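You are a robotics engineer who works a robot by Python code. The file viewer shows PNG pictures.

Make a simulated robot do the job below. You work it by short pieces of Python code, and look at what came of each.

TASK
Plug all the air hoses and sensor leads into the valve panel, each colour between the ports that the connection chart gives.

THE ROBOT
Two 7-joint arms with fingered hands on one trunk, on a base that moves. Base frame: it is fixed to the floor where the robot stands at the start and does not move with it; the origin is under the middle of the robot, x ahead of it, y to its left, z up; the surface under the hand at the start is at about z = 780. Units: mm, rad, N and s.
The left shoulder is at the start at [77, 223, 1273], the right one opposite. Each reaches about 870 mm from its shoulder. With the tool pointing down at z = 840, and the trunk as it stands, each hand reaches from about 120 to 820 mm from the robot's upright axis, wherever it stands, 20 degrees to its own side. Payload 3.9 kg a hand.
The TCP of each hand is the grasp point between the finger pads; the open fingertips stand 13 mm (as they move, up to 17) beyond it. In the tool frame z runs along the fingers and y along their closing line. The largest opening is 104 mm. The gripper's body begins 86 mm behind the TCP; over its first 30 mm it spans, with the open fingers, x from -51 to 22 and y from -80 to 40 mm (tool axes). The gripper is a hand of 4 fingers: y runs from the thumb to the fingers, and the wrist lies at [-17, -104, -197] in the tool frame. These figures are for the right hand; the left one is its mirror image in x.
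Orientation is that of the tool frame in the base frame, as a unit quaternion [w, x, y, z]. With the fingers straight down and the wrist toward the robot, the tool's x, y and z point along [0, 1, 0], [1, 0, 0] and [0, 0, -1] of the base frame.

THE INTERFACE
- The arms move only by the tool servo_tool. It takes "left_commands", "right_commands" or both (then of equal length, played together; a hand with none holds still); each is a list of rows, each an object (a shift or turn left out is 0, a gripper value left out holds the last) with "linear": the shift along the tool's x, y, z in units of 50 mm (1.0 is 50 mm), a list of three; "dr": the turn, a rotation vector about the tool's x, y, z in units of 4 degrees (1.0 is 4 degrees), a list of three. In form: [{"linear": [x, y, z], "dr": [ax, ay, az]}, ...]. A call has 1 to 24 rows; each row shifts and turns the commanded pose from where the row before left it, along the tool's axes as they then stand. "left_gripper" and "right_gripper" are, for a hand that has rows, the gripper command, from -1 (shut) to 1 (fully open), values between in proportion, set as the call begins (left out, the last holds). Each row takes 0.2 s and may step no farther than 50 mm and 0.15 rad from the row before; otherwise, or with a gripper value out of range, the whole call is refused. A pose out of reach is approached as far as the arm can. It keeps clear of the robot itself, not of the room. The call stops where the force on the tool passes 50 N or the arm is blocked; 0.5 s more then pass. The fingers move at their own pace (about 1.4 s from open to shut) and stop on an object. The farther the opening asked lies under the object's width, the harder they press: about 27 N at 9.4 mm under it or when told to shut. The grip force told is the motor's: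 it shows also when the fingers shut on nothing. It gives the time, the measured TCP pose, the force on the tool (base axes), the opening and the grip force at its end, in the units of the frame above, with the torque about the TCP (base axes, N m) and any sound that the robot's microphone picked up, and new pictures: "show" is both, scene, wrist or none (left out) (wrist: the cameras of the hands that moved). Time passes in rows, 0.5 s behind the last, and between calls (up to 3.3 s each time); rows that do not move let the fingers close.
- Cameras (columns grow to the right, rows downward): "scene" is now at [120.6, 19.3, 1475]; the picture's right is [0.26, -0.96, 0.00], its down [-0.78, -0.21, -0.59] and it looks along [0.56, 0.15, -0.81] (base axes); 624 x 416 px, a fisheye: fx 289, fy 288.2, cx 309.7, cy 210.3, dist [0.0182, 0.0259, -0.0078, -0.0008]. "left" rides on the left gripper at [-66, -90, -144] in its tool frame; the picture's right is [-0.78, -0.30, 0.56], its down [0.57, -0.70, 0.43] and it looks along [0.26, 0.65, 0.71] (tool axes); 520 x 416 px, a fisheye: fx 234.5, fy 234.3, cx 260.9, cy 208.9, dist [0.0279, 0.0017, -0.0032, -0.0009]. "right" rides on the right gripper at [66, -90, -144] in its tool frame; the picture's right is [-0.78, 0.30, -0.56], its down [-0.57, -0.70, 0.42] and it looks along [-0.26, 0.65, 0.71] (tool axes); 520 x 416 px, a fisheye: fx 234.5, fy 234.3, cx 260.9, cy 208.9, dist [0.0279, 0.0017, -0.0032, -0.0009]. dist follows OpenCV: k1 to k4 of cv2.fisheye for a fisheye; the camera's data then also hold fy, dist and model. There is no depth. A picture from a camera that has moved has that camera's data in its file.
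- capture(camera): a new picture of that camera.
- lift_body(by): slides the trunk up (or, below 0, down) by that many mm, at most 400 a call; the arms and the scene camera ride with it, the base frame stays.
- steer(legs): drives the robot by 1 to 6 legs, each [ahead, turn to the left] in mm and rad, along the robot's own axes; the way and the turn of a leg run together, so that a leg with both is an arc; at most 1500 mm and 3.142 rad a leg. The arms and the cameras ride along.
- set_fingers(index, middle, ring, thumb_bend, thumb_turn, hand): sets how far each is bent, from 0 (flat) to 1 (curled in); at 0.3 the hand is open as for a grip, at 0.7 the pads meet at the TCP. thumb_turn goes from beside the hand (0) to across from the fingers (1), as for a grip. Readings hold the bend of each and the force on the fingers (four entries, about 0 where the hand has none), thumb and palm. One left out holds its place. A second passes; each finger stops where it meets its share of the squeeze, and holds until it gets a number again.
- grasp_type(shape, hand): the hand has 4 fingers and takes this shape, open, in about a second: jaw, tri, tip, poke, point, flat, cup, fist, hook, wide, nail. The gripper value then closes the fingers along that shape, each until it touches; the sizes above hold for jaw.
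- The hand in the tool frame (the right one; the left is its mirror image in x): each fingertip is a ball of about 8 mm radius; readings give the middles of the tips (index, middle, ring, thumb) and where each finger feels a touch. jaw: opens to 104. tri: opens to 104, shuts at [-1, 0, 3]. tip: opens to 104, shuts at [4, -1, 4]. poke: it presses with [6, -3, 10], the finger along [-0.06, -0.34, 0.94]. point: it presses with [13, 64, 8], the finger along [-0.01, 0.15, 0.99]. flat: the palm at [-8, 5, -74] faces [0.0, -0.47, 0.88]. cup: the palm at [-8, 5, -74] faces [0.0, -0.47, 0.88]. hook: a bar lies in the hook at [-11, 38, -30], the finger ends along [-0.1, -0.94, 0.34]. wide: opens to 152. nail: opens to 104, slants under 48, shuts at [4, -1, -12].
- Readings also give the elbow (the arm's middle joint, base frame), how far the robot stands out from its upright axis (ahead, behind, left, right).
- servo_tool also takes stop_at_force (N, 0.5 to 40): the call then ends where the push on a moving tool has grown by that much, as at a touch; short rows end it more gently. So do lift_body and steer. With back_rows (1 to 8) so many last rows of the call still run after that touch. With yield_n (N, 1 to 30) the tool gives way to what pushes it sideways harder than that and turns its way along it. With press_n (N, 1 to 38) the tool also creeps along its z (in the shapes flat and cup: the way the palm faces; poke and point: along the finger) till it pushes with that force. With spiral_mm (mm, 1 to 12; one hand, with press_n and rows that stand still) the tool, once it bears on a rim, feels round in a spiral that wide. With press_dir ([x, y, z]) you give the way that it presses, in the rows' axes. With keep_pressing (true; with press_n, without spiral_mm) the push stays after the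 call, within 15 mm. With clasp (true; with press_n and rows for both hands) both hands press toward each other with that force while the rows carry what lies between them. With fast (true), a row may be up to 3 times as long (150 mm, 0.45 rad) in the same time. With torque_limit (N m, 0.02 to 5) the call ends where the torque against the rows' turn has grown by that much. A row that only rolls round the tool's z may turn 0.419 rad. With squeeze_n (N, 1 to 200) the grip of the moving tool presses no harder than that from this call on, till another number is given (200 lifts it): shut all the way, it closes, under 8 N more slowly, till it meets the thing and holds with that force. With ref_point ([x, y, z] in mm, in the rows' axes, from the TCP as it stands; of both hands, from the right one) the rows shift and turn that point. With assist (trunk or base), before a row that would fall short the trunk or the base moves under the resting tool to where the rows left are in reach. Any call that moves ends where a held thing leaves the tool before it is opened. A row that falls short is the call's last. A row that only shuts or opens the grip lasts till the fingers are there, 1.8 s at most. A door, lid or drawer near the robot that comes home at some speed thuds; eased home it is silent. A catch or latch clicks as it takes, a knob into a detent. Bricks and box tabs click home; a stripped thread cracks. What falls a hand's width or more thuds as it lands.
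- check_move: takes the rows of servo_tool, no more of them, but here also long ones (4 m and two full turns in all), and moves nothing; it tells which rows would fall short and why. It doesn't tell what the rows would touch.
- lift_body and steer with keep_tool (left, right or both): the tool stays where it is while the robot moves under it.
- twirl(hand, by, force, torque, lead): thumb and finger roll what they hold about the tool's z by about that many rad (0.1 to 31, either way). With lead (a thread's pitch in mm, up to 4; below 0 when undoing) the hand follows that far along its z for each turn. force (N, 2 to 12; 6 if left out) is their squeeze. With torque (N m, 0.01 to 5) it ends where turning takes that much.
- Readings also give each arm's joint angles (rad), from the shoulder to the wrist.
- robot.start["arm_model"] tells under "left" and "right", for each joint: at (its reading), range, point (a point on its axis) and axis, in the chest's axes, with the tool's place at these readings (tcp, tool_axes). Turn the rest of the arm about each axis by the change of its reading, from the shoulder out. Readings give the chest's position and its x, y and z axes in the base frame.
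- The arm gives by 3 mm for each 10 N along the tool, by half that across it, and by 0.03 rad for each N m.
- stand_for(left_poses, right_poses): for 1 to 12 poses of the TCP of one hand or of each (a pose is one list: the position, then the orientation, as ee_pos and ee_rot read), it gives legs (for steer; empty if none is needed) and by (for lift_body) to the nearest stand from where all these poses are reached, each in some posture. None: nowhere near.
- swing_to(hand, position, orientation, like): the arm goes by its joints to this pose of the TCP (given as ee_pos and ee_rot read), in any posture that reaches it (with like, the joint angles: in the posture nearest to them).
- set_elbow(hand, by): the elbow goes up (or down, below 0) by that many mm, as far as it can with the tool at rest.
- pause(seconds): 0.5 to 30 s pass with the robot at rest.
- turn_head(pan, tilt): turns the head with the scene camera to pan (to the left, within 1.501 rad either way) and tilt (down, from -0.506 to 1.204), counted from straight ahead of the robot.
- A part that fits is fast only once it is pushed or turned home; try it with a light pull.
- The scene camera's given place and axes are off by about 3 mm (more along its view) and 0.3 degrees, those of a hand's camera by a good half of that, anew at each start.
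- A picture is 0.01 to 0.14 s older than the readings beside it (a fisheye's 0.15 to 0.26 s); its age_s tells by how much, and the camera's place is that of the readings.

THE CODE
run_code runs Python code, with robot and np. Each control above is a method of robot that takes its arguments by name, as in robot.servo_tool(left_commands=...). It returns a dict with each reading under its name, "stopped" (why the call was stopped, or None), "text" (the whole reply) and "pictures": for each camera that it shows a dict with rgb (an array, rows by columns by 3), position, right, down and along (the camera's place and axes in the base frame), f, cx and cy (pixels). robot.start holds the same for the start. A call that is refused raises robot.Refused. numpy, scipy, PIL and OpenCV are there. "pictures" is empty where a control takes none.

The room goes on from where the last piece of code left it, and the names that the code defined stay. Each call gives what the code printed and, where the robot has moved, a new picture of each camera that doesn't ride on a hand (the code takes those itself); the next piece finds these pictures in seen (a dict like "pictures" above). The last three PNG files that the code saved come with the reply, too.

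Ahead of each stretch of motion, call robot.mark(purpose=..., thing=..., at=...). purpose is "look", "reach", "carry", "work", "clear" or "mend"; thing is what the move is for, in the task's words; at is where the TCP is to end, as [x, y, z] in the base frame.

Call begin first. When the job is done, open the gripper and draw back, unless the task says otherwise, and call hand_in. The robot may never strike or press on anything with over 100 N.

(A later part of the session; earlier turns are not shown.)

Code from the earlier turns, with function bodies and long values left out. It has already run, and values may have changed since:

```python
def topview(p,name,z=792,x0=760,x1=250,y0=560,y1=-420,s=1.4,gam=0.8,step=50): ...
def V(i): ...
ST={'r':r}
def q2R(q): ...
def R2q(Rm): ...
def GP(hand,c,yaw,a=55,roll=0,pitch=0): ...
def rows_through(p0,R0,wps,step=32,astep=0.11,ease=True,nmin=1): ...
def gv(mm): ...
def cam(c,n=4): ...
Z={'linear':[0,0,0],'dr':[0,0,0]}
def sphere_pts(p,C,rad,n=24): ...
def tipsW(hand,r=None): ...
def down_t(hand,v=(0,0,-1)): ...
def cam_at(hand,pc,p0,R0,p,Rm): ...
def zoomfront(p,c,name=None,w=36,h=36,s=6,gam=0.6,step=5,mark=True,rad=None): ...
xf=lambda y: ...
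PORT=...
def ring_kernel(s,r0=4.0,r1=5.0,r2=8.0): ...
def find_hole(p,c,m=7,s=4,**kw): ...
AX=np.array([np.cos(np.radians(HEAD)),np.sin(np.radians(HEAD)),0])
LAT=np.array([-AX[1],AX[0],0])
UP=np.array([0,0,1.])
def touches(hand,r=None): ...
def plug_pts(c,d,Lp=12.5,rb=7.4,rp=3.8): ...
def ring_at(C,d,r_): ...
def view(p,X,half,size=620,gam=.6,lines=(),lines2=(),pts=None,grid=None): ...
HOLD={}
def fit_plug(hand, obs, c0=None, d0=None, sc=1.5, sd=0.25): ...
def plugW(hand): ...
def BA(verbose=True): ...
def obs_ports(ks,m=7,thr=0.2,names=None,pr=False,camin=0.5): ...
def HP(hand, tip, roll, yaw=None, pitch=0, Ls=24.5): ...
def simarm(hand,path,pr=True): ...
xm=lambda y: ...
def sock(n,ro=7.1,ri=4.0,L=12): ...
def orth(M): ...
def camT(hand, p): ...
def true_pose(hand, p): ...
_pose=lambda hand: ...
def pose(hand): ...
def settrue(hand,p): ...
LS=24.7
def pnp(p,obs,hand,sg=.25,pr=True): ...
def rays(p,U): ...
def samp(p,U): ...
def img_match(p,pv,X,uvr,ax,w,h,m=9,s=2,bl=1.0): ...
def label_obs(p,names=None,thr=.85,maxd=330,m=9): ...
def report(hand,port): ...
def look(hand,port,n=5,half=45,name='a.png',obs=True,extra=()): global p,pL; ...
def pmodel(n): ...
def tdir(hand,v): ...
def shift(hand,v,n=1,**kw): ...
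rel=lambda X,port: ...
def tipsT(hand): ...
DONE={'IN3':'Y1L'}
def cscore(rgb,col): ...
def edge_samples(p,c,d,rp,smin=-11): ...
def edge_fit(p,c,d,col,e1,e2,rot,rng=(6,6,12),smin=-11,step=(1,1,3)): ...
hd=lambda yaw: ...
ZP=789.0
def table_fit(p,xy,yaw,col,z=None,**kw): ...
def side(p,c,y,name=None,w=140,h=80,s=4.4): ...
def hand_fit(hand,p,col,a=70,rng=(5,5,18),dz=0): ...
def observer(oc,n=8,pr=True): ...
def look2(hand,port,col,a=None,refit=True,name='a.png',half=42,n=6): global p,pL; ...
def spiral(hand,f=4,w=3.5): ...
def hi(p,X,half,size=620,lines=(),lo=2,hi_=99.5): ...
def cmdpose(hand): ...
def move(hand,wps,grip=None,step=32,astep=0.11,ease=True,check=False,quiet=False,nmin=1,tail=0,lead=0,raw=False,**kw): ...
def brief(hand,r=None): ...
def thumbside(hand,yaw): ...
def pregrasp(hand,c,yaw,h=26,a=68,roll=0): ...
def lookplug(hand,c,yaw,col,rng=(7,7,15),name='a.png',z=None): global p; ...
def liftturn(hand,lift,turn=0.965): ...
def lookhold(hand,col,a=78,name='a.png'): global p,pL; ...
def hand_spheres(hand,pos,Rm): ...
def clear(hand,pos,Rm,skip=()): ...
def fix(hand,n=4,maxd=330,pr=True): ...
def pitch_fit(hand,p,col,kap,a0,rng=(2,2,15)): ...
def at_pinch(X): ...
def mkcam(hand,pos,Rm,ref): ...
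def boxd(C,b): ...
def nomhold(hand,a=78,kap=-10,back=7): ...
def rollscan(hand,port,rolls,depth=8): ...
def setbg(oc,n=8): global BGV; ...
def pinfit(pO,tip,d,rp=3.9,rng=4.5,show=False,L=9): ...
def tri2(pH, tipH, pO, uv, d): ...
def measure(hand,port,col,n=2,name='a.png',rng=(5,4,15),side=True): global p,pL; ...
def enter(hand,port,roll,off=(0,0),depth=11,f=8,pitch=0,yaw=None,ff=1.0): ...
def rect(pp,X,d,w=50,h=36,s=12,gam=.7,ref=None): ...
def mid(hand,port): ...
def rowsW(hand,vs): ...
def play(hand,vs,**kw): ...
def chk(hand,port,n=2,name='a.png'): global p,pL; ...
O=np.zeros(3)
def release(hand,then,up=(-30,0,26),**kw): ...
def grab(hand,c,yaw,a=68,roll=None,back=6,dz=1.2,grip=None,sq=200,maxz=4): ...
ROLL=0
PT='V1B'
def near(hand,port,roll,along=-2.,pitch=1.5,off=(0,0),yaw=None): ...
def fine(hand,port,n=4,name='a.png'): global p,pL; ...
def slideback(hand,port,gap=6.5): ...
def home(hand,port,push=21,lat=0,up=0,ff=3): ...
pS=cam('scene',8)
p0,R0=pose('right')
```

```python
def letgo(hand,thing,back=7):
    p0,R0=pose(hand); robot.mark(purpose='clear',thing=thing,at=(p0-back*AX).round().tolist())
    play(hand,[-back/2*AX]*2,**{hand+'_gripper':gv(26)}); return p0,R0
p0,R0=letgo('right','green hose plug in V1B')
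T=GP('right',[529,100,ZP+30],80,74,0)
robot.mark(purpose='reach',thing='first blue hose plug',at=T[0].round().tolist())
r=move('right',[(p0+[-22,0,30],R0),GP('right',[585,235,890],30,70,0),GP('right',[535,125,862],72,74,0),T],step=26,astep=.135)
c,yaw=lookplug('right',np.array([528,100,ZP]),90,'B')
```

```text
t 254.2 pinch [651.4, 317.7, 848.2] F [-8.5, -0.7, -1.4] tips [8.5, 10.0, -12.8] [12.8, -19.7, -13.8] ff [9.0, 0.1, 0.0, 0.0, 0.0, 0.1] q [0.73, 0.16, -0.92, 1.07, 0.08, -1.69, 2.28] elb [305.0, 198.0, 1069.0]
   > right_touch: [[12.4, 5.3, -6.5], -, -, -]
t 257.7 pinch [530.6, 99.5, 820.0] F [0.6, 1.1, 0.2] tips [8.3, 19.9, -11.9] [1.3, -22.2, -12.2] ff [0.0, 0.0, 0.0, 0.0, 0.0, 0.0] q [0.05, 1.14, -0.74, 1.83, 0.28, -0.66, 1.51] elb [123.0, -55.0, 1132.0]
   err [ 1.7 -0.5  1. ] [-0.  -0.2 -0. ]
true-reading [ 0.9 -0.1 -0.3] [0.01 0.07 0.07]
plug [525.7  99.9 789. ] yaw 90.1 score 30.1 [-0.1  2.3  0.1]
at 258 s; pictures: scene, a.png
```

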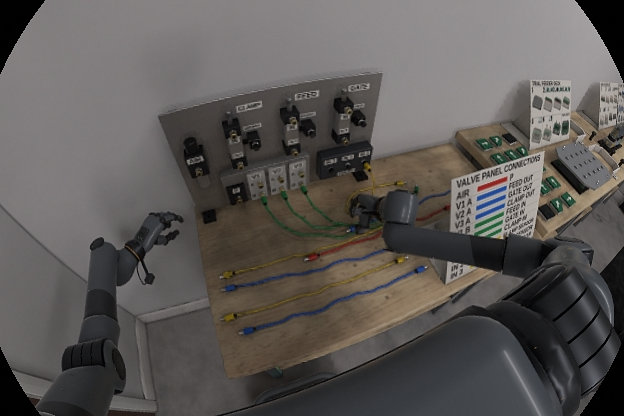

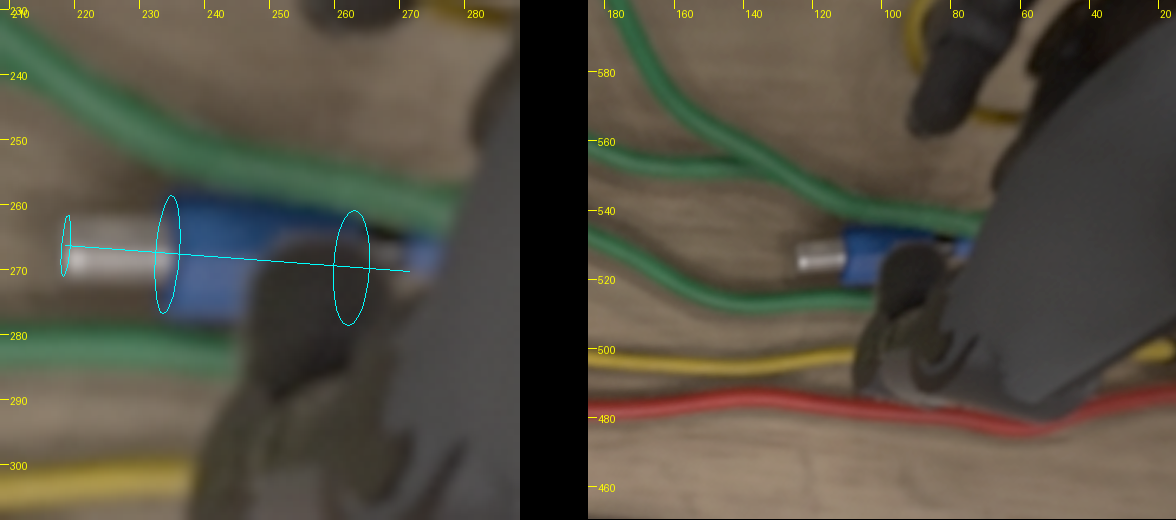

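```python
yw=86
path=[GP('right',[515,119,ZP+20],yw,76,0),GP('right',[514,119,ZP+6],yw,76,0),GP('right',[520,98,ZP+5],yw,76,0)]
_,pp=rows_through(*pose('right'),path); simarm('right',pp)
r=move('right',path,step=7,stop_at_force=9); print([t.round(1) for t in tipsW('right')])
c,yaw=lookplug('right',c,yaw,'B',rng=(4,4,9))
```

```text
sim: maxerr 0.000 minchart 50 endchart 50 margin 0.65 q [ 0.07  1.13 -0.8   1.77  0.27 -0.57  1.42] elb [ 123.  -54. 1131.] wrist [412.  61. 973.]
t 261.1 pinch [520.4, 99.3, 793.1] F [0.9, 2.1, 2.9] tips [8.2, 19.4, -10.5] [1.3, -22.2, -12.2] ff [0.0, 0.0, 0.1, 0.0, 0.0, 0.0] q [0.06, 1.13, -0.8, 1.77, 0.26, -0.56, 1.43] elb [122.0, -55.0, 1133.0]
   err [ 0.5  1.3 -0.9] [ 0.1 -0.4  0.2]
[array([541.9,  97. , 791.2]), array([500. , 101.2, 793. ])]
true-reading [0.  0.9 1.1] [0.14 0.11 0.05]
plug [517.3  96.5 789. ] yaw 91.4 score 35.0 [-3.4  8.5  1.2]
at 261 s; pictures: scene, a.png
```

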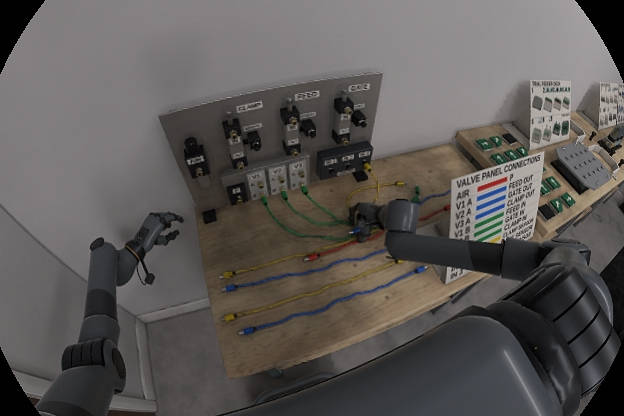

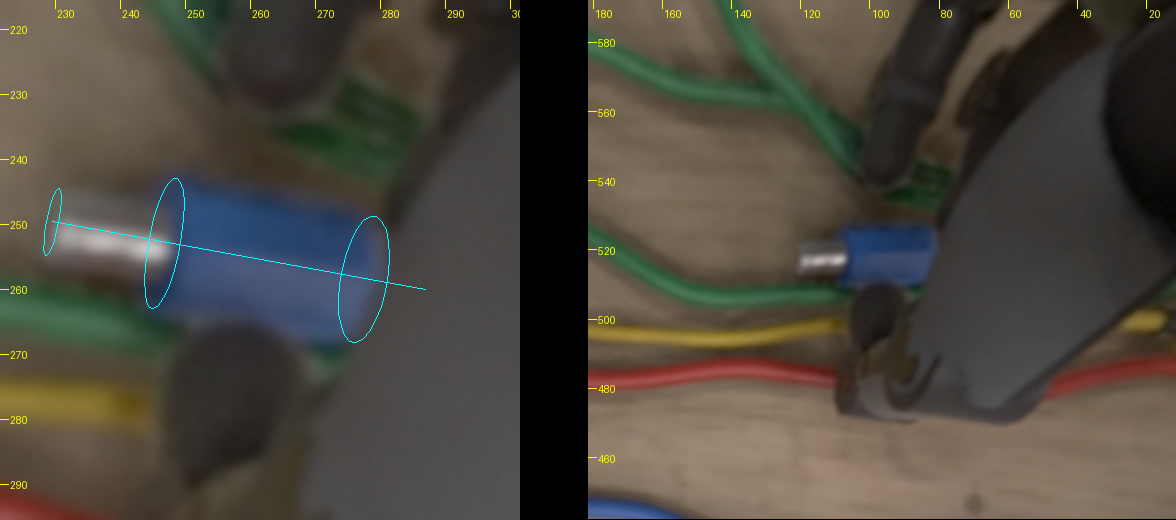

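```python
r=play('right',[np.array([-2.5,-4,1.5])])
r=robot.servo_tool(right_commands=[Z]*4,right_gripper=-1,squeeze_n=12); ST['r']=r; brief('right'); print(r['right_grip_width'],[t.round(1) for t in tipsW('right')])
c,yaw=lookplug('right',c,yaw,'B',rng=(4,4,9))
```

```text
t 261.7 pinch [515.5, 94.3, 793.7] F [1.4, 1.7, 1.5] tips [8.2, 19.4, -10.5] [1.3, -22.2, -12.2] ff [0.0, 0.0, 0.0, 0.0, 0.0, 0.0] q [0.04, 1.14, -0.79, 1.78, 0.26, -0.55, 1.43] elb [117.0, -54.0, 1129.0]
t 264.0 pinch [516.3, 95.0, 795.4] F [2.2, 1.88, 2.72] tips [7.1, 11.1, -11.0] [0.0, -14.8, -12.7] ff [9.1, 0.1, 0.1, 0.0, 9.1, 0.0] q [0.04, 1.14, -0.79, 1.78, 0.26, -0.56, 1.43] elb [117.0, -54.0, 1129.0]
   > right_touch: [[4.5, 5.0, -5.7], -, -, [4.3, -9.5, -5.9]]
8.7 [array([529.5,  93.8, 794. ]), array([502.6,  93.7, 795.2])]
true-reading [ 1.1  0.5 -0.5] [ 0.09 -0.03  0.1 ]
plug [515.   97.5 789. ] yaw 86.8 score 33.0 [ 1.1  2.2 -4.6]
at 264 s; pictures: scene, a.png
```

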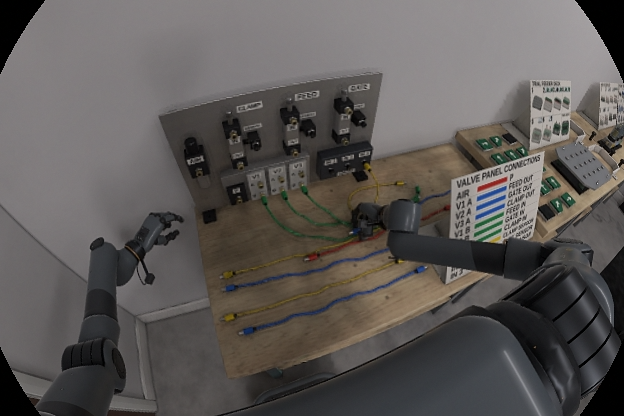

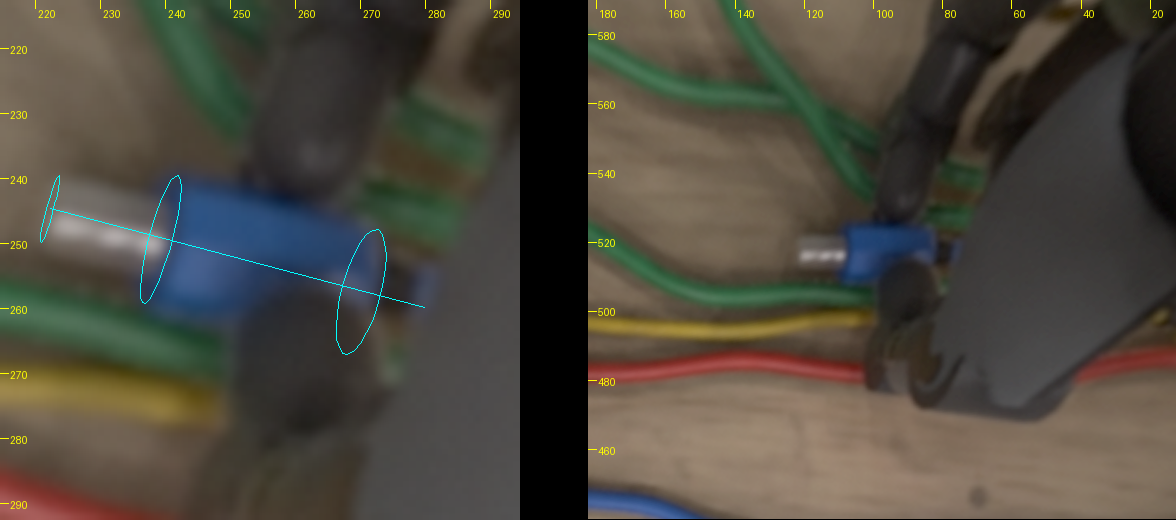

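```python
robot.mark(purpose='carry',thing='first blue hose plug, out of the bunch',at=GP('right',[530,145,797],84,74)[0].round().tolist())
r=move('right',[GP('right',[518,115,796],85,75,0),GP('right',[528,148,799],80,74,0)],step=11,raw=True)
c,yaw=lookplug('right',np.array([528,151,ZP]),80,'B',rng=(7,7,12))
```

```text
t 265.7 pinch [526.0, 145.7, 796.2] F [-0.4, -0.9, 0.2] tips [8.2, 10.1, -10.9] [0.0, -14.8, -12.7] ff [5.4, 0.0, 0.0, 0.1, 5.8, 0.1] q [0.07, 1.01, -0.8, 1.81, 0.15, -0.73, 1.56] elb [126.0, -34.0, 1101.0]
   > right_touch: [[4.0, 5.2, -6.0], -, -, [3.4, -9.8, -7.1]]
   err [-2.  -2.4 -2.8] [-0.3 -0.1 -0. ]
true-reading [ 0.7 -1.3  1. ] [0.01 0.22 0.37]
plug [524.6 146.3 789. ] yaw 79.9 score 33.6 [-5.2  2.6 -0.1]
at 266 s; pictures: scene, a.png
```

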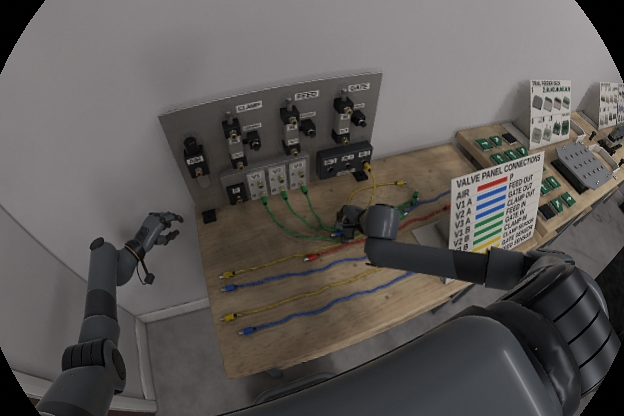

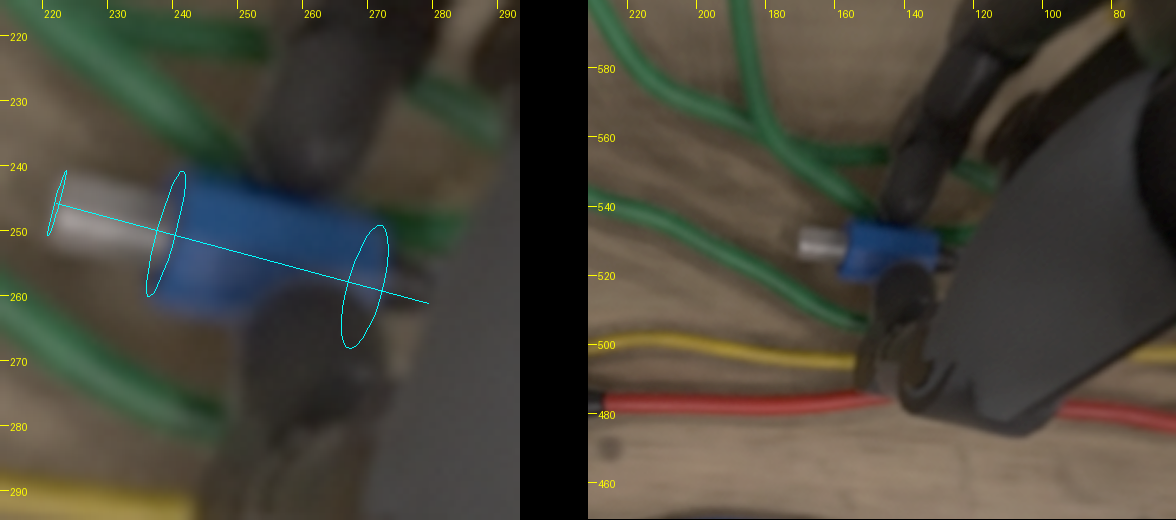

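```python
r=play('right',[np.array([0,0,4.]),np.array([0,0,5.]),np.array([0,0,5.])])
c,yaw=lookplug('right',np.array([525,146,ZP]),80,'B',rng=(7,7,12),z=803)
```

```text
t 266.6 pinch [528.1, 145.9, 809.4] F [-0.3, 0.5, -1.1] tips [8.2, 10.1, -10.9] [0.0, -14.8, -12.7] ff [5.2, 0.1, 0.1, 0.0, 5.1, 0.0] q [0.07, 1.03, -0.78, 1.85, 0.18, -0.76, 1.55] elb [128.0, -38.0, 1104.0]
   > right_touch: [[4.0, 5.5, -5.3], -, -, [2.0, -10.1, -6.9]]
true-reading [ 0.   1.2 -2.4] [0.27 0.25 0.08]
plug [524.  150.3 803. ] yaw 75.1 score 31.2 [ 4.   1.8 -4.9]
at 267 s; pictures: scene, a.png
```

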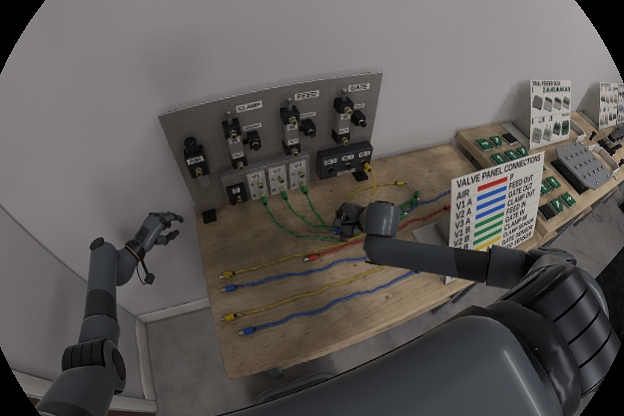

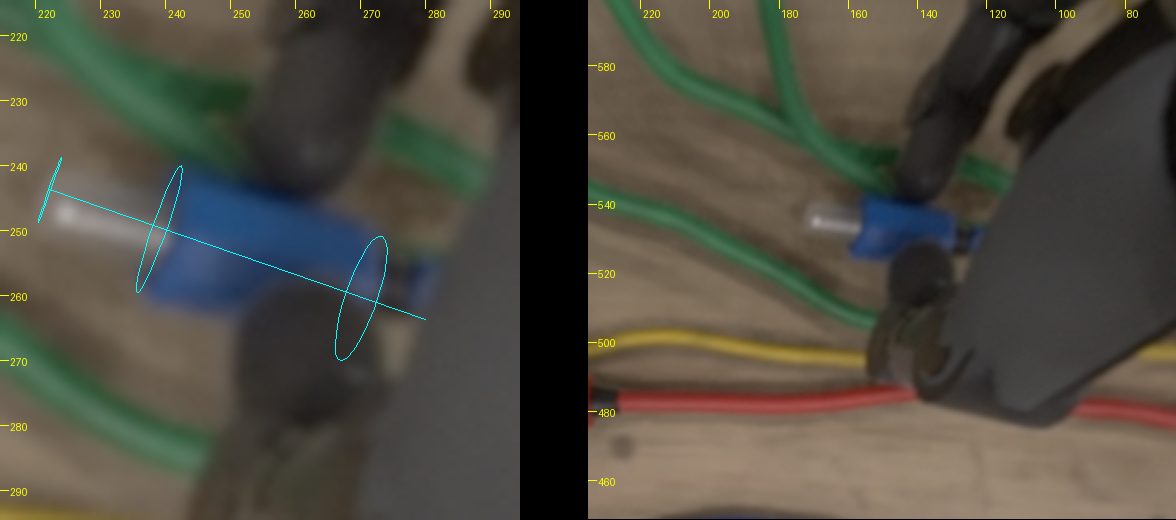

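```python
cd=np.array([553,362,ZP]); yd=80
robot.mark(purpose='carry',thing='first blue hose plug, to free table for a full grip',at=GP('right',cd,yd,68)[0].round().tolist())
r=move('right',[GP('right',[520,190,817],82,73,0),GP('right',[526,280,816],82,71,0),GP('right',[549,350,803],80,69,0),GP('right',cd+[0,0,6],yd,68,-1)],step=26)
c,yaw=lookplug('right',cd+1*hd(yd),yd,'B')
```

```text
t 269.3 pinch [553.5, 360.0, 799.2] F [0.0, -0.2, -0.4] tips [8.1, 9.0, -10.8] [0.0, -14.8, -12.7] ff [4.8, 0.0, 0.0, 0.1, 4.9, 0.0] q [0.28, 0.54, -0.98, 1.66, -0.07, -0.97, 1.71] elb [184.0, 74.0, 1027.0]
   > right_touch: [[3.1, 4.0, -3.9], -, -, [1.2, -10.5, -4.8]]
   err [ 0.5 -2.1  4.2] [-0.2 -0.1 -0.2]
true-reading [ 0.4 -1.   0.2] [-0.17  0.04  0.03]
plug [551.8 362.4 789. ] yaw 72.1 score 31.7 [-0.8  1.3 -7.9]
at 269 s; pictures: scene, a.png
```

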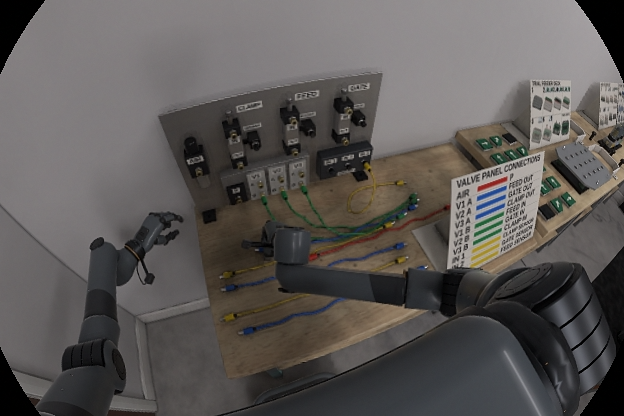

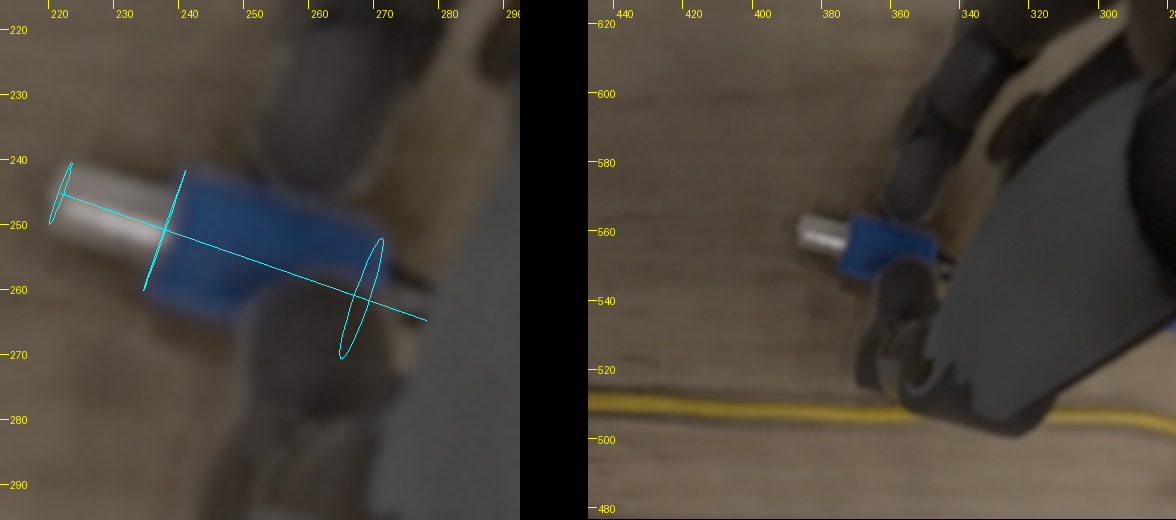

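```python
r=play('right',[-2*UP,-1.5*UP,-1.5*UP],right_gripper=gv(21))
c,yaw=lookplug('right',c,80,'B')
print([t.round(1) for t in tipsW('right')])
nomhold('right',82,-13,5); rollscan('right','V1A',[-10,-5,0,5,10]); rollscan('right','V2A',[-20,-10,0,10,20,30])
```

```text
t 270.3 pinch [553.3, 359.4, 793.7] F [0.0, -0.6, 0.0] tips [9.3, 16.7, -10.8] [-0.1, -19.3, -12.6] ff [0.0, 0.0, 0.0, 0.0, 0.1, 0.0] q [0.27, 0.53, -0.98, 1.64, -0.08, -0.96, 1.72] elb [188.0, 75.0, 1025.0]
true-reading [1.  1.2 0.3] [ 0.07  0.11 -0.1 ]
plug [551.9 363.3 789. ] yaw 75.8 score 34.0 [ 0.9  0.  -4.2]
[array([572.3, 356.8, 792.8]), array([535.4, 361.2, 793.1])]
V1A -10 [(-0.7, 'cam', 'air'), (5.7, 'cam', 'AIR'), (16.5, 'iDIP', 'V2A')] err 0.000 chart 174 margin 0.18
V1A -5 [(2.9, 'cam', 'air'), (15.4, 'iDIP', 'V2A'), (20.7, 'cam', 'AIR')] err 0.000 chart 174 margin 0.19
V1A 0 [(11.0, 'cam', 'air'), (14.7, 'iDIP', 'V2A'), (20.6, 'cam', 'ccyl')] err 0.000 chart 173 margin 0.21
V1A 5 [(10.0, 'cam', 'ccyl'), (12.0, 'iPIP', 'V2A'), (21.8, 'cam', 'air')] err 0.000 chart 173 margin 0.24
V1A 10 [(1.6, 'cam', 'ccyl'), (8.9, 'iPIP', 'V2A'), (9.9, 'cam', 'cIN')] err 0.000 chart 173 margin 0.27
V2A -20 [(7.7, 'cam', 'ccyl'), (13.2, 'cam', 'cOUT'), (20.5, 'iDIP', 'V3A')] err 0.000 chart 173 margin 0.15
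V2A -10 [(-0.6, 'cam', 'ccyl'), (14.4, 'cam', 'cOUT'), (15.8, 'iMCP', 'fOUT')] err 0.000 chart 173 margin 0.18
V2A 0 [(-0.6, 'cam', 'ccyl'), (11.8, 'cam', 'cS'), (12.2, 'cam', 'cIN')] err 0.000 chart 173 margin 0.23
V2A 10 [(-0.9, 'cam', 'cS'), (2.1, 'cam', 'csens'), (2.5, 'cam', 'ccyl')] err 0.000 chart 173 margin 0.28
V2A 20 [(5.8, 'iPIP', 'V3A'), (7.4, 'cam', 'csens'), (8.8, 'cam', 'cS')] err 0.000 chart 171 margin 0.35
V2A 30 [(5.3, 'iPIP', 'V3A'), (21.2, 'cam', 'fcyl'), (21.5, 'cam', 'csens')] err 0.000 chart 166 margin 0.43
at 270 s; pictures: scene, a.png
```

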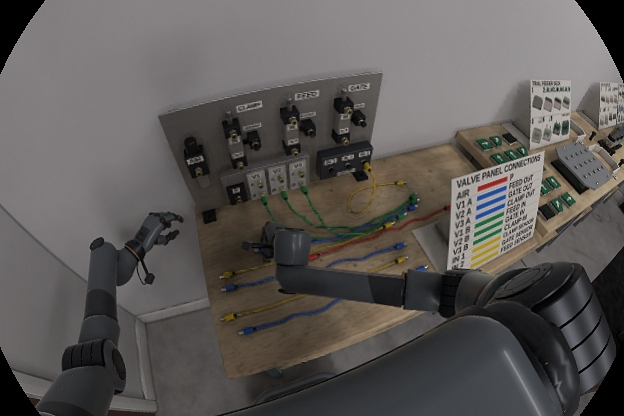

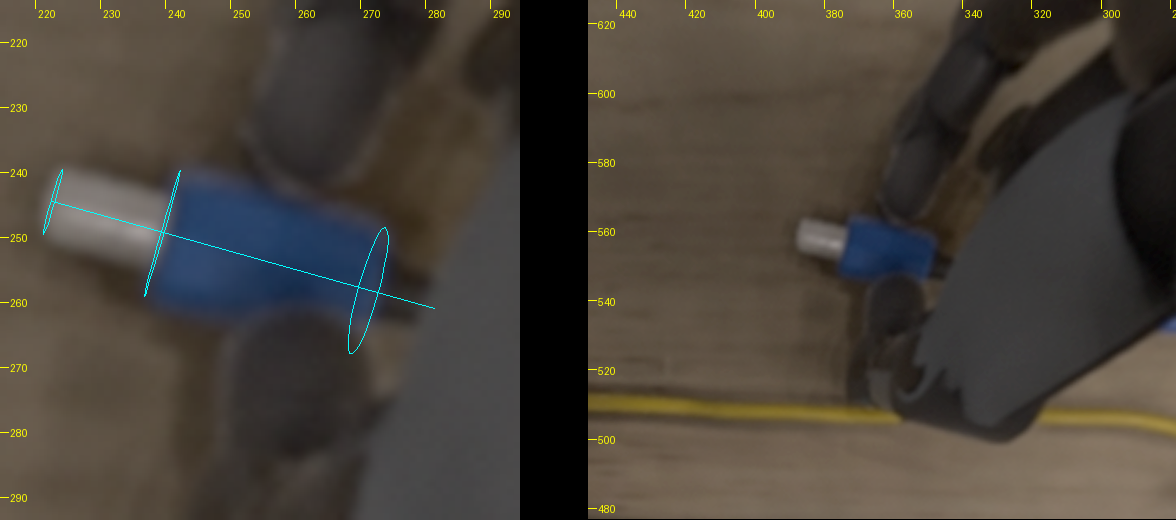

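```python
def carry(hand,port,roll,col,lift,via,pitch=2,step=20,astep=.135,so=10):
    global PT,ROLL
    PT,ROLL=port,roll; nomhold(hand,82,-13,4.5)
    T=HP(hand,PORT[port]-so*AX,roll,Ls=LS,pitch=pitch)
    robot.mark(purpose='carry',thing={'G':'green hose','B':'blue hose','R':'red hose','Y':'yellow sensor lead'}[col]+' plug to '+port,at=T[0].round().tolist())
    if not liftturn(hand,lift): return False
    path=[HP(hand,PORT[port]+np.array(v[:3],float),v[4] if len(v)>4 else roll*.7,yaw=v[3],Ls=LS) for v in via]+[T]
    r=move(hand,path,step=step,astep=astep)
    if r['stopped']: return False
    measure(hand,port,col); return True
setbg('left',6)
ok=grab('right',c,78,back=6.5)
if ok: carry('right','V1A',2,'B',(0,0,24),[(-70,26,-30,38)])
```

```text
observer shift [-0.11 -0.58]
down: tips z [np.float64(789.0), np.float64(790.3)] F [-0.1, -0.7, 2.5]
closed: w 9.3 [13.3, 0.1, 0.0, 0.0, 16.7, 0.0] [[5.8, 5.1, -12.9], None, None, [0.1, -9.0, -13.1]]
t 275.3 pinch [548.2, 356.1, 811.2] F [-0.01, -0.11, -0.14] tips [8.1, 8.1, -13.1] [14.8, -15.0, -13.2] ff [11.2, 0.1, 0.0, 0.1, 10.3, 0.0] q [0.25, 0.55, -0.95, 1.72, -0.08, -1.02, 1.71] elb [180.0, 72.0, 1024.0]
   > right_touch: [[10.1, 4.4, -8.3], -, -, [12.0, -8.7, -13.0]]
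t 278.0 pinch [642.0, 315.7, 891.4] F [0.1, -1.2, 0.0] tips [8.1, 8.1, -13.1] [14.0, -15.3, -13.0] ff [10.7, 0.0, 0.1, 0.0, 9.9, 0.0] q [0.64, 0.14, -0.75, 1.24, -0.07, -1.81, 2.17] elb [284.0, 198.0, 1053.0]
   > right_touch: [[9.0, 5.0, -11.6], -, -, [11.9, -8.7, -13.5]]
   err [ 1.3 -0.5  0.5] [ 0.3 -0.1  0. ]
true-reading [-0.9 -0.1  0.1] [-0.13  0.14 -0.2 ]
handfit score 26.6 [ 6.2 -0.7  5.1] tip [-3.6 -1.4  3.3]
pinfit rms 9.6 (median 11.1) uv [364.   86.7] shift px -0.0 1.4 [ 0.9 48.9  7.8]
side: t 2.2 tip [-3.3 -2.6  1.5]
hold c [ 19.3  -1.  -11.4] a 84.1 kappa -15.2 back 8.8 tipT [43.   5.4 -8.9]
tip rel. mouth: along -3.3 left -2.6 up 1.5 | yaw -2.6 pitch 3.9
at 279 s; pictures: scene, a.png
```

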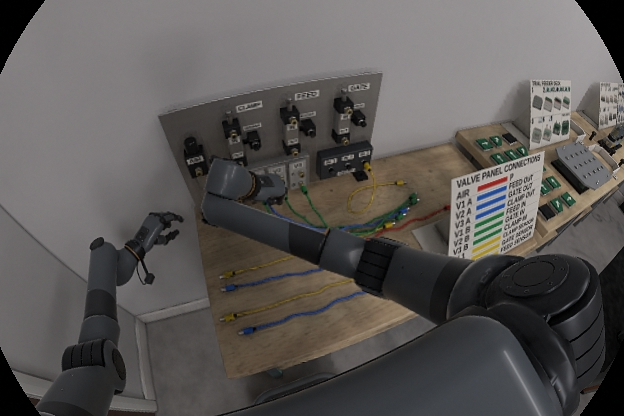

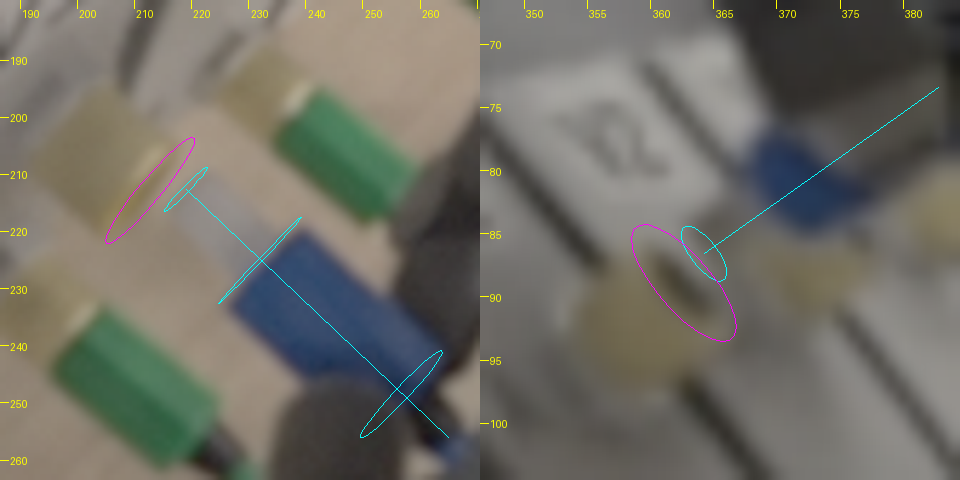

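```python
near('right',PT,ROLL,pitch=2.5,yaw=-2.5)
```

```text
true-reading [ 0.9 -0.4  0.8] [-0.37  0.02 -0.38]
tip rel. mouth: along -2.6 left -0.2 up -0.1 | yaw -1.2 pitch 2.8
pic up = left -0.84 up 0.55
pic up = left 0.12 up 0.99
F [-0.1, -0.4, -1.0]
at 281 s; pictures: scene, a.png
```

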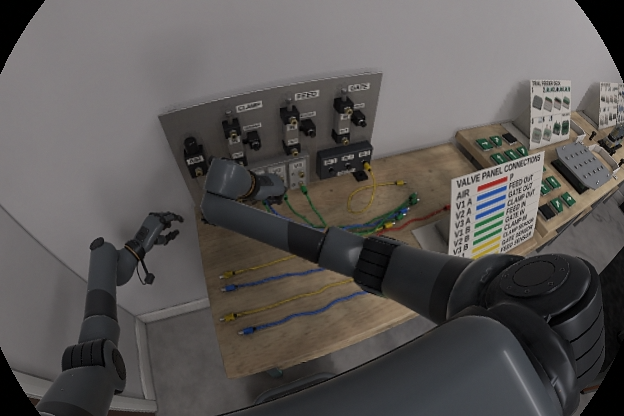

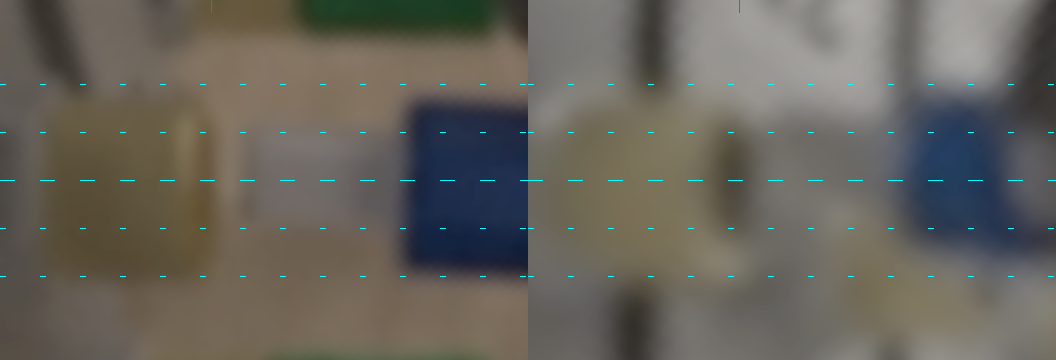

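```python
def push(hand,port,left,up,L=15.5,ff=1.3):
    robot.mark(purpose='work',thing='plug into '+port,at=(pose(hand)[0]+15*AX).round().tolist())
    k=(L-4)/4
    r=play(hand,[left*LAT+up*UP,1.5*AX,2.5*AX]+[k*AX+ff/4*UP]*4); chk(hand,port)
push('right',PT,0,-1.8)
```

```text
t 283.1 pinch [655.2, 315.5, 888.9] F [-5.6, -0.8, -2.5] tips [8.3, 5.2, -12.7] [12.5, -13.6, -14.7] ff [10.3, 0.0, 0.1, 0.0, 7.7, 0.0] q [0.69, 0.13, -0.75, 1.16, -0.04, -1.77, 2.13] elb [298.0, 207.0, 1060.0]
   > right_touch: [[8.9, 3.2, -12.1], -, -, [12.0, -10.2, -12.8]]
true-reading [-0.2  0.5 -1.1] [ 0.07  0.39 -0.06]
tips [array([-23. ,  -9.6,  -3.7]), array([-24. ,   9.5,  -0.6])] mid [-23.5  -0.   -2.2]
at 284 s; pictures: scene, a.png
```

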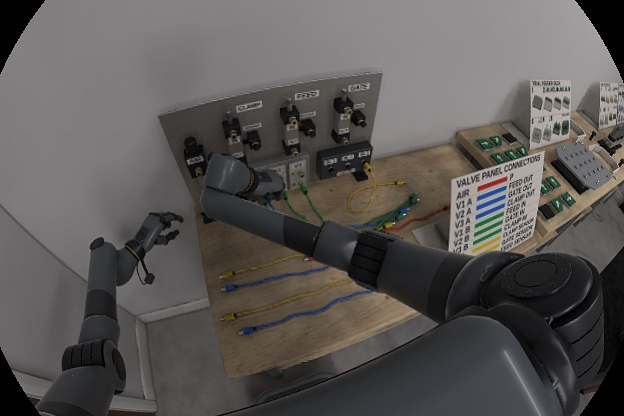

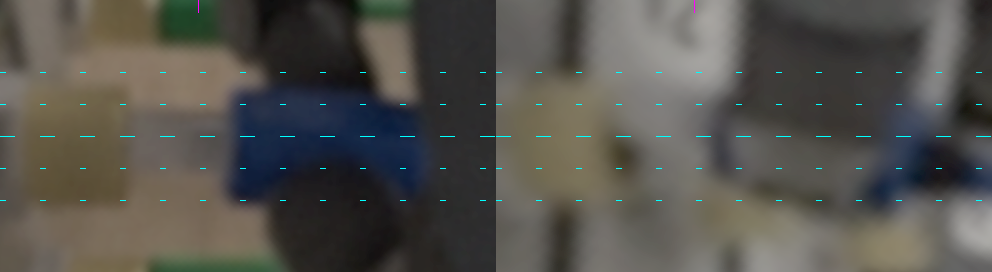

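```python
fine('right',PT,n=6)
```

```text
true-reading [1.6 0.6 0.4] [ 0.05  0.29 -0.06]
tip rel. mouth: along 12.4 left -0.7 up -1.7 | yaw -1.0 pitch 2.5
pic up = left -0.84 up 0.54
pic up = left 0.12 up 0.99
F [-5.6, -0.8, -2.5]
at 285 s; pictures: a.png
```

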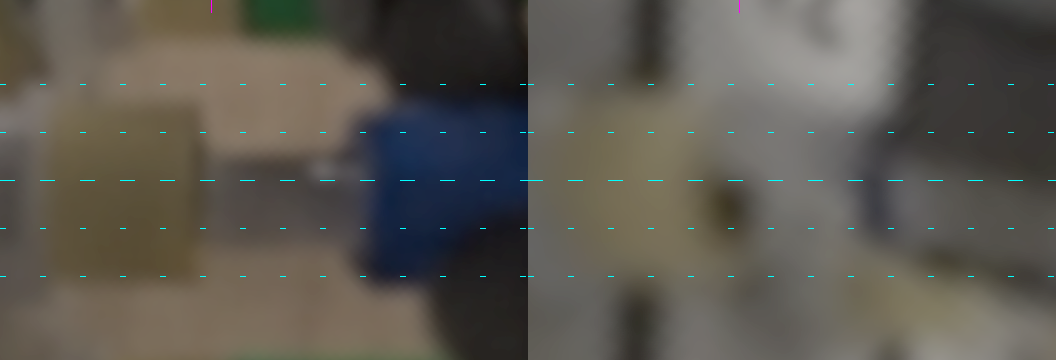

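```python
robot.mark(purpose='mend',thing='blue hose plug at V1A',at=(pose('right')[0]-6*AX).round().tolist())
r=play('right',[-7*AX-1.5*UP-1.5*LAT])
nomhold('right',92,-12,0)
measure('right',PT,'B',rng=(6,5,15),name='b.png'); fine('right',PT,n=2)
```

```text
t 285.3 pinch [650.4, 316.3, 887.9] F [-0.2, 0.3, -0.4] tips [8.3, 5.2, -12.7] [10.2, -13.7, -13.4] ff [10.2, 0.0, 0.0, 0.0, 9.7, 0.0] q [0.67, 0.13, -0.75, 1.18, -0.06, -1.78, 2.13] elb [294.0, 205.0, 1057.0]
   > right_touch: [[8.5, 3.9, -12.9], -, -, [10.2, -10.6, -12.8]]
true-reading [ 0.5 -1.1  0.2] [ 0.01  0.33 -0.2 ]
handfit score 24.8 [-0.9 -0.6 -8.4] tip [-5.2 -0.  -2.8]
pinfit rms 9.3 (median 10.3) uv [363.1  85.3] shift px -0.8 -4.2 [ 0.7 65.2 -8.6]
side: t -6.8 tip [-5.6  3.6  2.9]
hold c [  8.9  -3.8 -13.2] a 96.8 kappa -2.4 back -0.4 tipT [ 33.4  -2.8 -16.1]
tip rel. mouth: along -5.6 left 3.6 up 2.9 | yaw 11.5 pitch 15.9
true-reading [ 0.5 -1.8  0.1] [-0.16  0.32 -0.19]
tip rel. mouth: along -5.7 left 3.0 up 2.9 | yaw 11.5 pitch 15.9
pic up = left -0.84 up 0.54
pic up = left 0.12 up 0.99
F [-0.2, 0.3, -0.4]
at 286 s; pictures: scene, b.png, a.png
```

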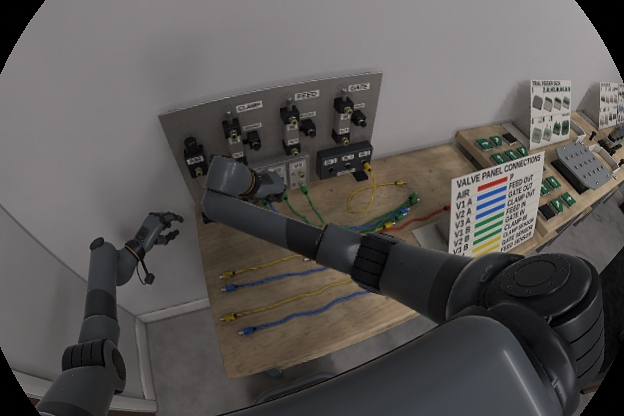

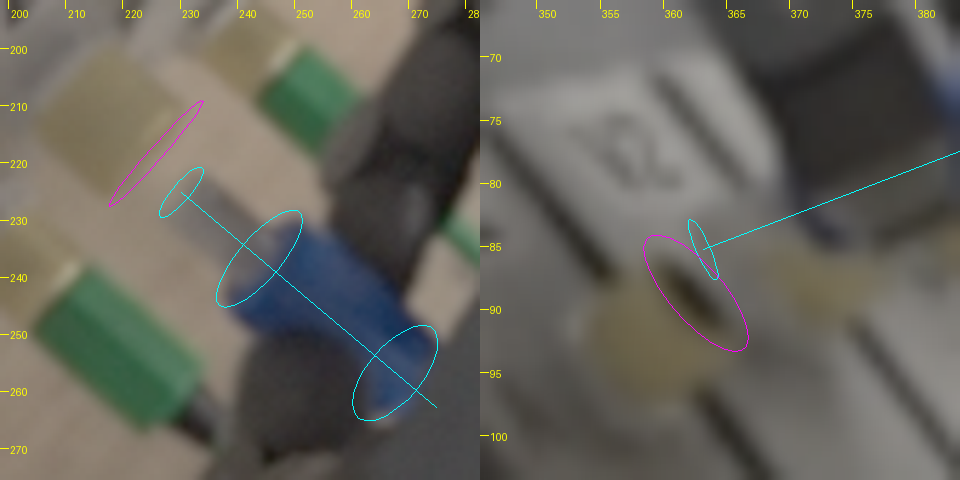

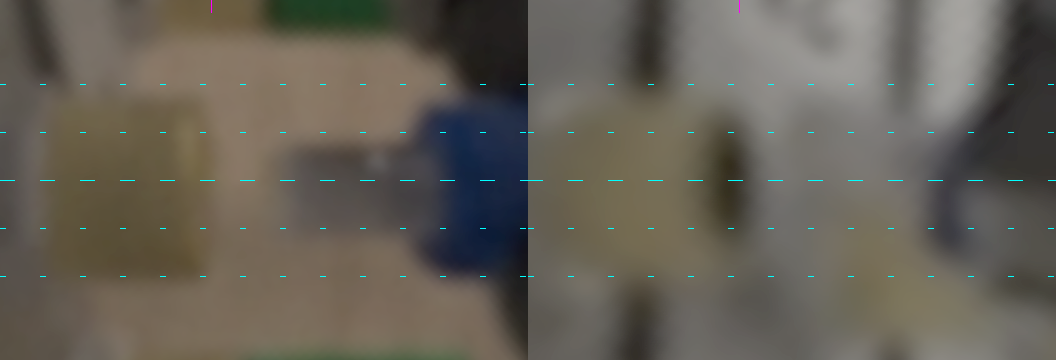

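```python
c0,d0=HOLD['right']; X=PORT[PT]
T1=HP('right',X-5*AX-13*UP,ROLL,Ls=LS,pitch=16,yaw=2); T2=(T1[0]+10.5*AX,T1[1]); T3=(T2[0]+10.5*UP,T1[1])
for T in (T1,T2,T3): print(clear('right',*T,skip=[PT]))
nomhold('right',77,-2.4,-.4); Hn=HOLD['right']; print(clear('right',*HP('right',X+8*AX,ROLL,Ls=LS,pitch=0,yaw=1),skip=[PT])); HOLD['right']=(c0,d0)
```

```text
[(13.5, 'cam', 'ccyl'), (13.9, 'itip', 'V1Bplug'), (15.8, 'cam', 'air')]
[(7.3, 'iPIP', 'V2A'), (8.9, 'cam', 'ccyl'), (12.1, 'cam', 'air')]
[(8.9, 'cam', 'ccyl'), (9.9, 'iPIP', 'V2A'), (12.1, 'cam', 'air')]
[(7.8, 'cam', 'ccyl'), (12.9, 'iDIP', 'V2A'), (17.0, 'cam', 'air')]
at 286 s; pictures: none, as the robot has not moved
```

```python
def touch(hand,port,roll,pitch=0,yaw=None,off=(0,0),f=2.5,so=3.5):
    o=off[0]*LAT+off[1]*UP
    r=move(hand,[HP(hand,PORT[port]+o-so*AX,roll,Ls=LS,pitch=pitch,yaw=yaw)],step=6,astep=.05,ease=False,quiet=True)
    if r['stopped']: return r
    return play(hand,[1.7*AX]*int(round((so+3)/1.7)),stop_at_force=f)
r=move('right',[T1,T2],step=6,astep=.05,ease=False,tail=0,quiet=True)
if not r['stopped']:
    r=play('right',[3.6*UP]*3+[-5.5*AX]*2+[5*UP]*2)
    HOLD['right']=Hn
    measure('right',PT,'B',n=1,name='b.png')
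```

```text
t 289.1 pinch [651.3, 319.0, 894.0] F [0.0, 0.0, -0.1] tips [8.3, 5.2, -12.7] [8.9, -14.5, -14.0] ff [9.0, 0.0, 0.0, 0.1, 9.0, 0.1] q [0.71, 0.07, -0.7, 1.1, -0.07, -1.85, 2.23] elb [301.0, 220.0, 1066.0]
   > right_touch: [[7.9, 3.9, -11.7], -, -, [9.7, -11.0, -13.1]]
true-reading [-0.9 -2.2 -0.1] [-0.06  0.32 -0.27]
handfit score 19.2 [-0.5 -0.7 -2.7] tip [-5.4  1.6 -0.6]
pinfit rms 9.0 (median 9.5) uv [366.1  88.4] shift px -0.2 1.8 [ 0.7 71.  -7.6]
side: t 2.8 tip [-5.4  0.1 -3. ]
hold c [  8.5  -3.8 -13.5] a 68.9 kappa -5.9 back 0.2 tipT [31.4 -1.4 -4.6]
tip rel. mouth: along -5.4 left 0.1 up -3.0 | yaw 0.7 pitch -12.3
at 290 s; pictures: scene, b.png
```

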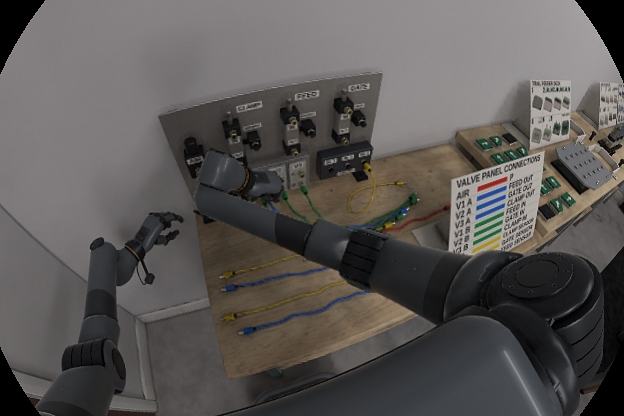

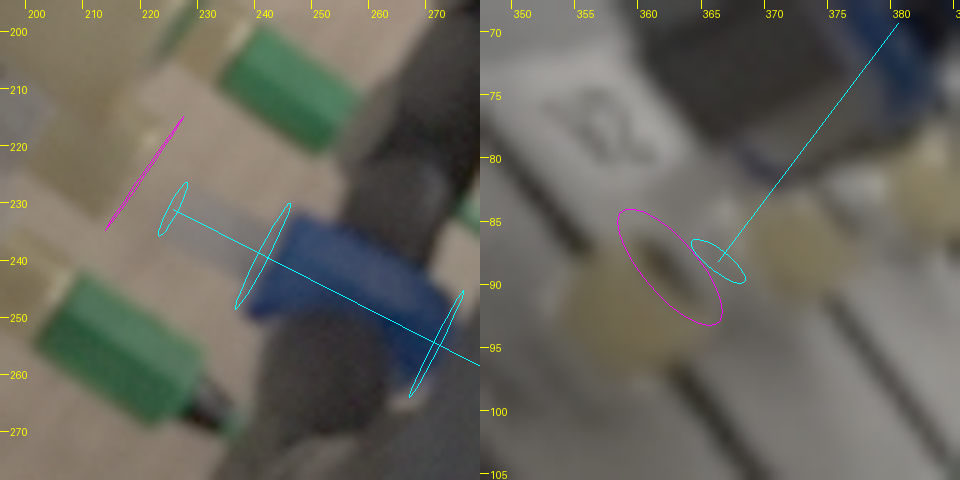

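```python
measure('right',PT,'B',n=1,name='b.png',side=False); fine('right',PT,n=2)
```

```text
true-reading [-0.8 -2.5  1.5] [-0.48  0.17 -0.23]
handfit score 22.0 [-0.8  0.2 10.8] tip [-5.6 -0.2  3.3]
hold c [  7.8  -4.  -13.7] a 79.6 kappa -6.4 back -0.7 tipT [31.9 -1.2 -9.2]
tip rel. mouth: along -5.6 left -0.2 up 3.3 | yaw -0.2 pitch -1.4
true-reading [-0.9 -2.2  1.7] [-0.46  0.19 -0.2 ]
tip rel. mouth: along -5.7 left 0.0 up 3.5 | yaw -0.2 pitch -1.4
pic up = left -0.85 up 0.52
pic up = left 0.12 up 0.99
F [0.0, 0.0, -0.1]
at 293 s; pictures: b.png, a.png
```

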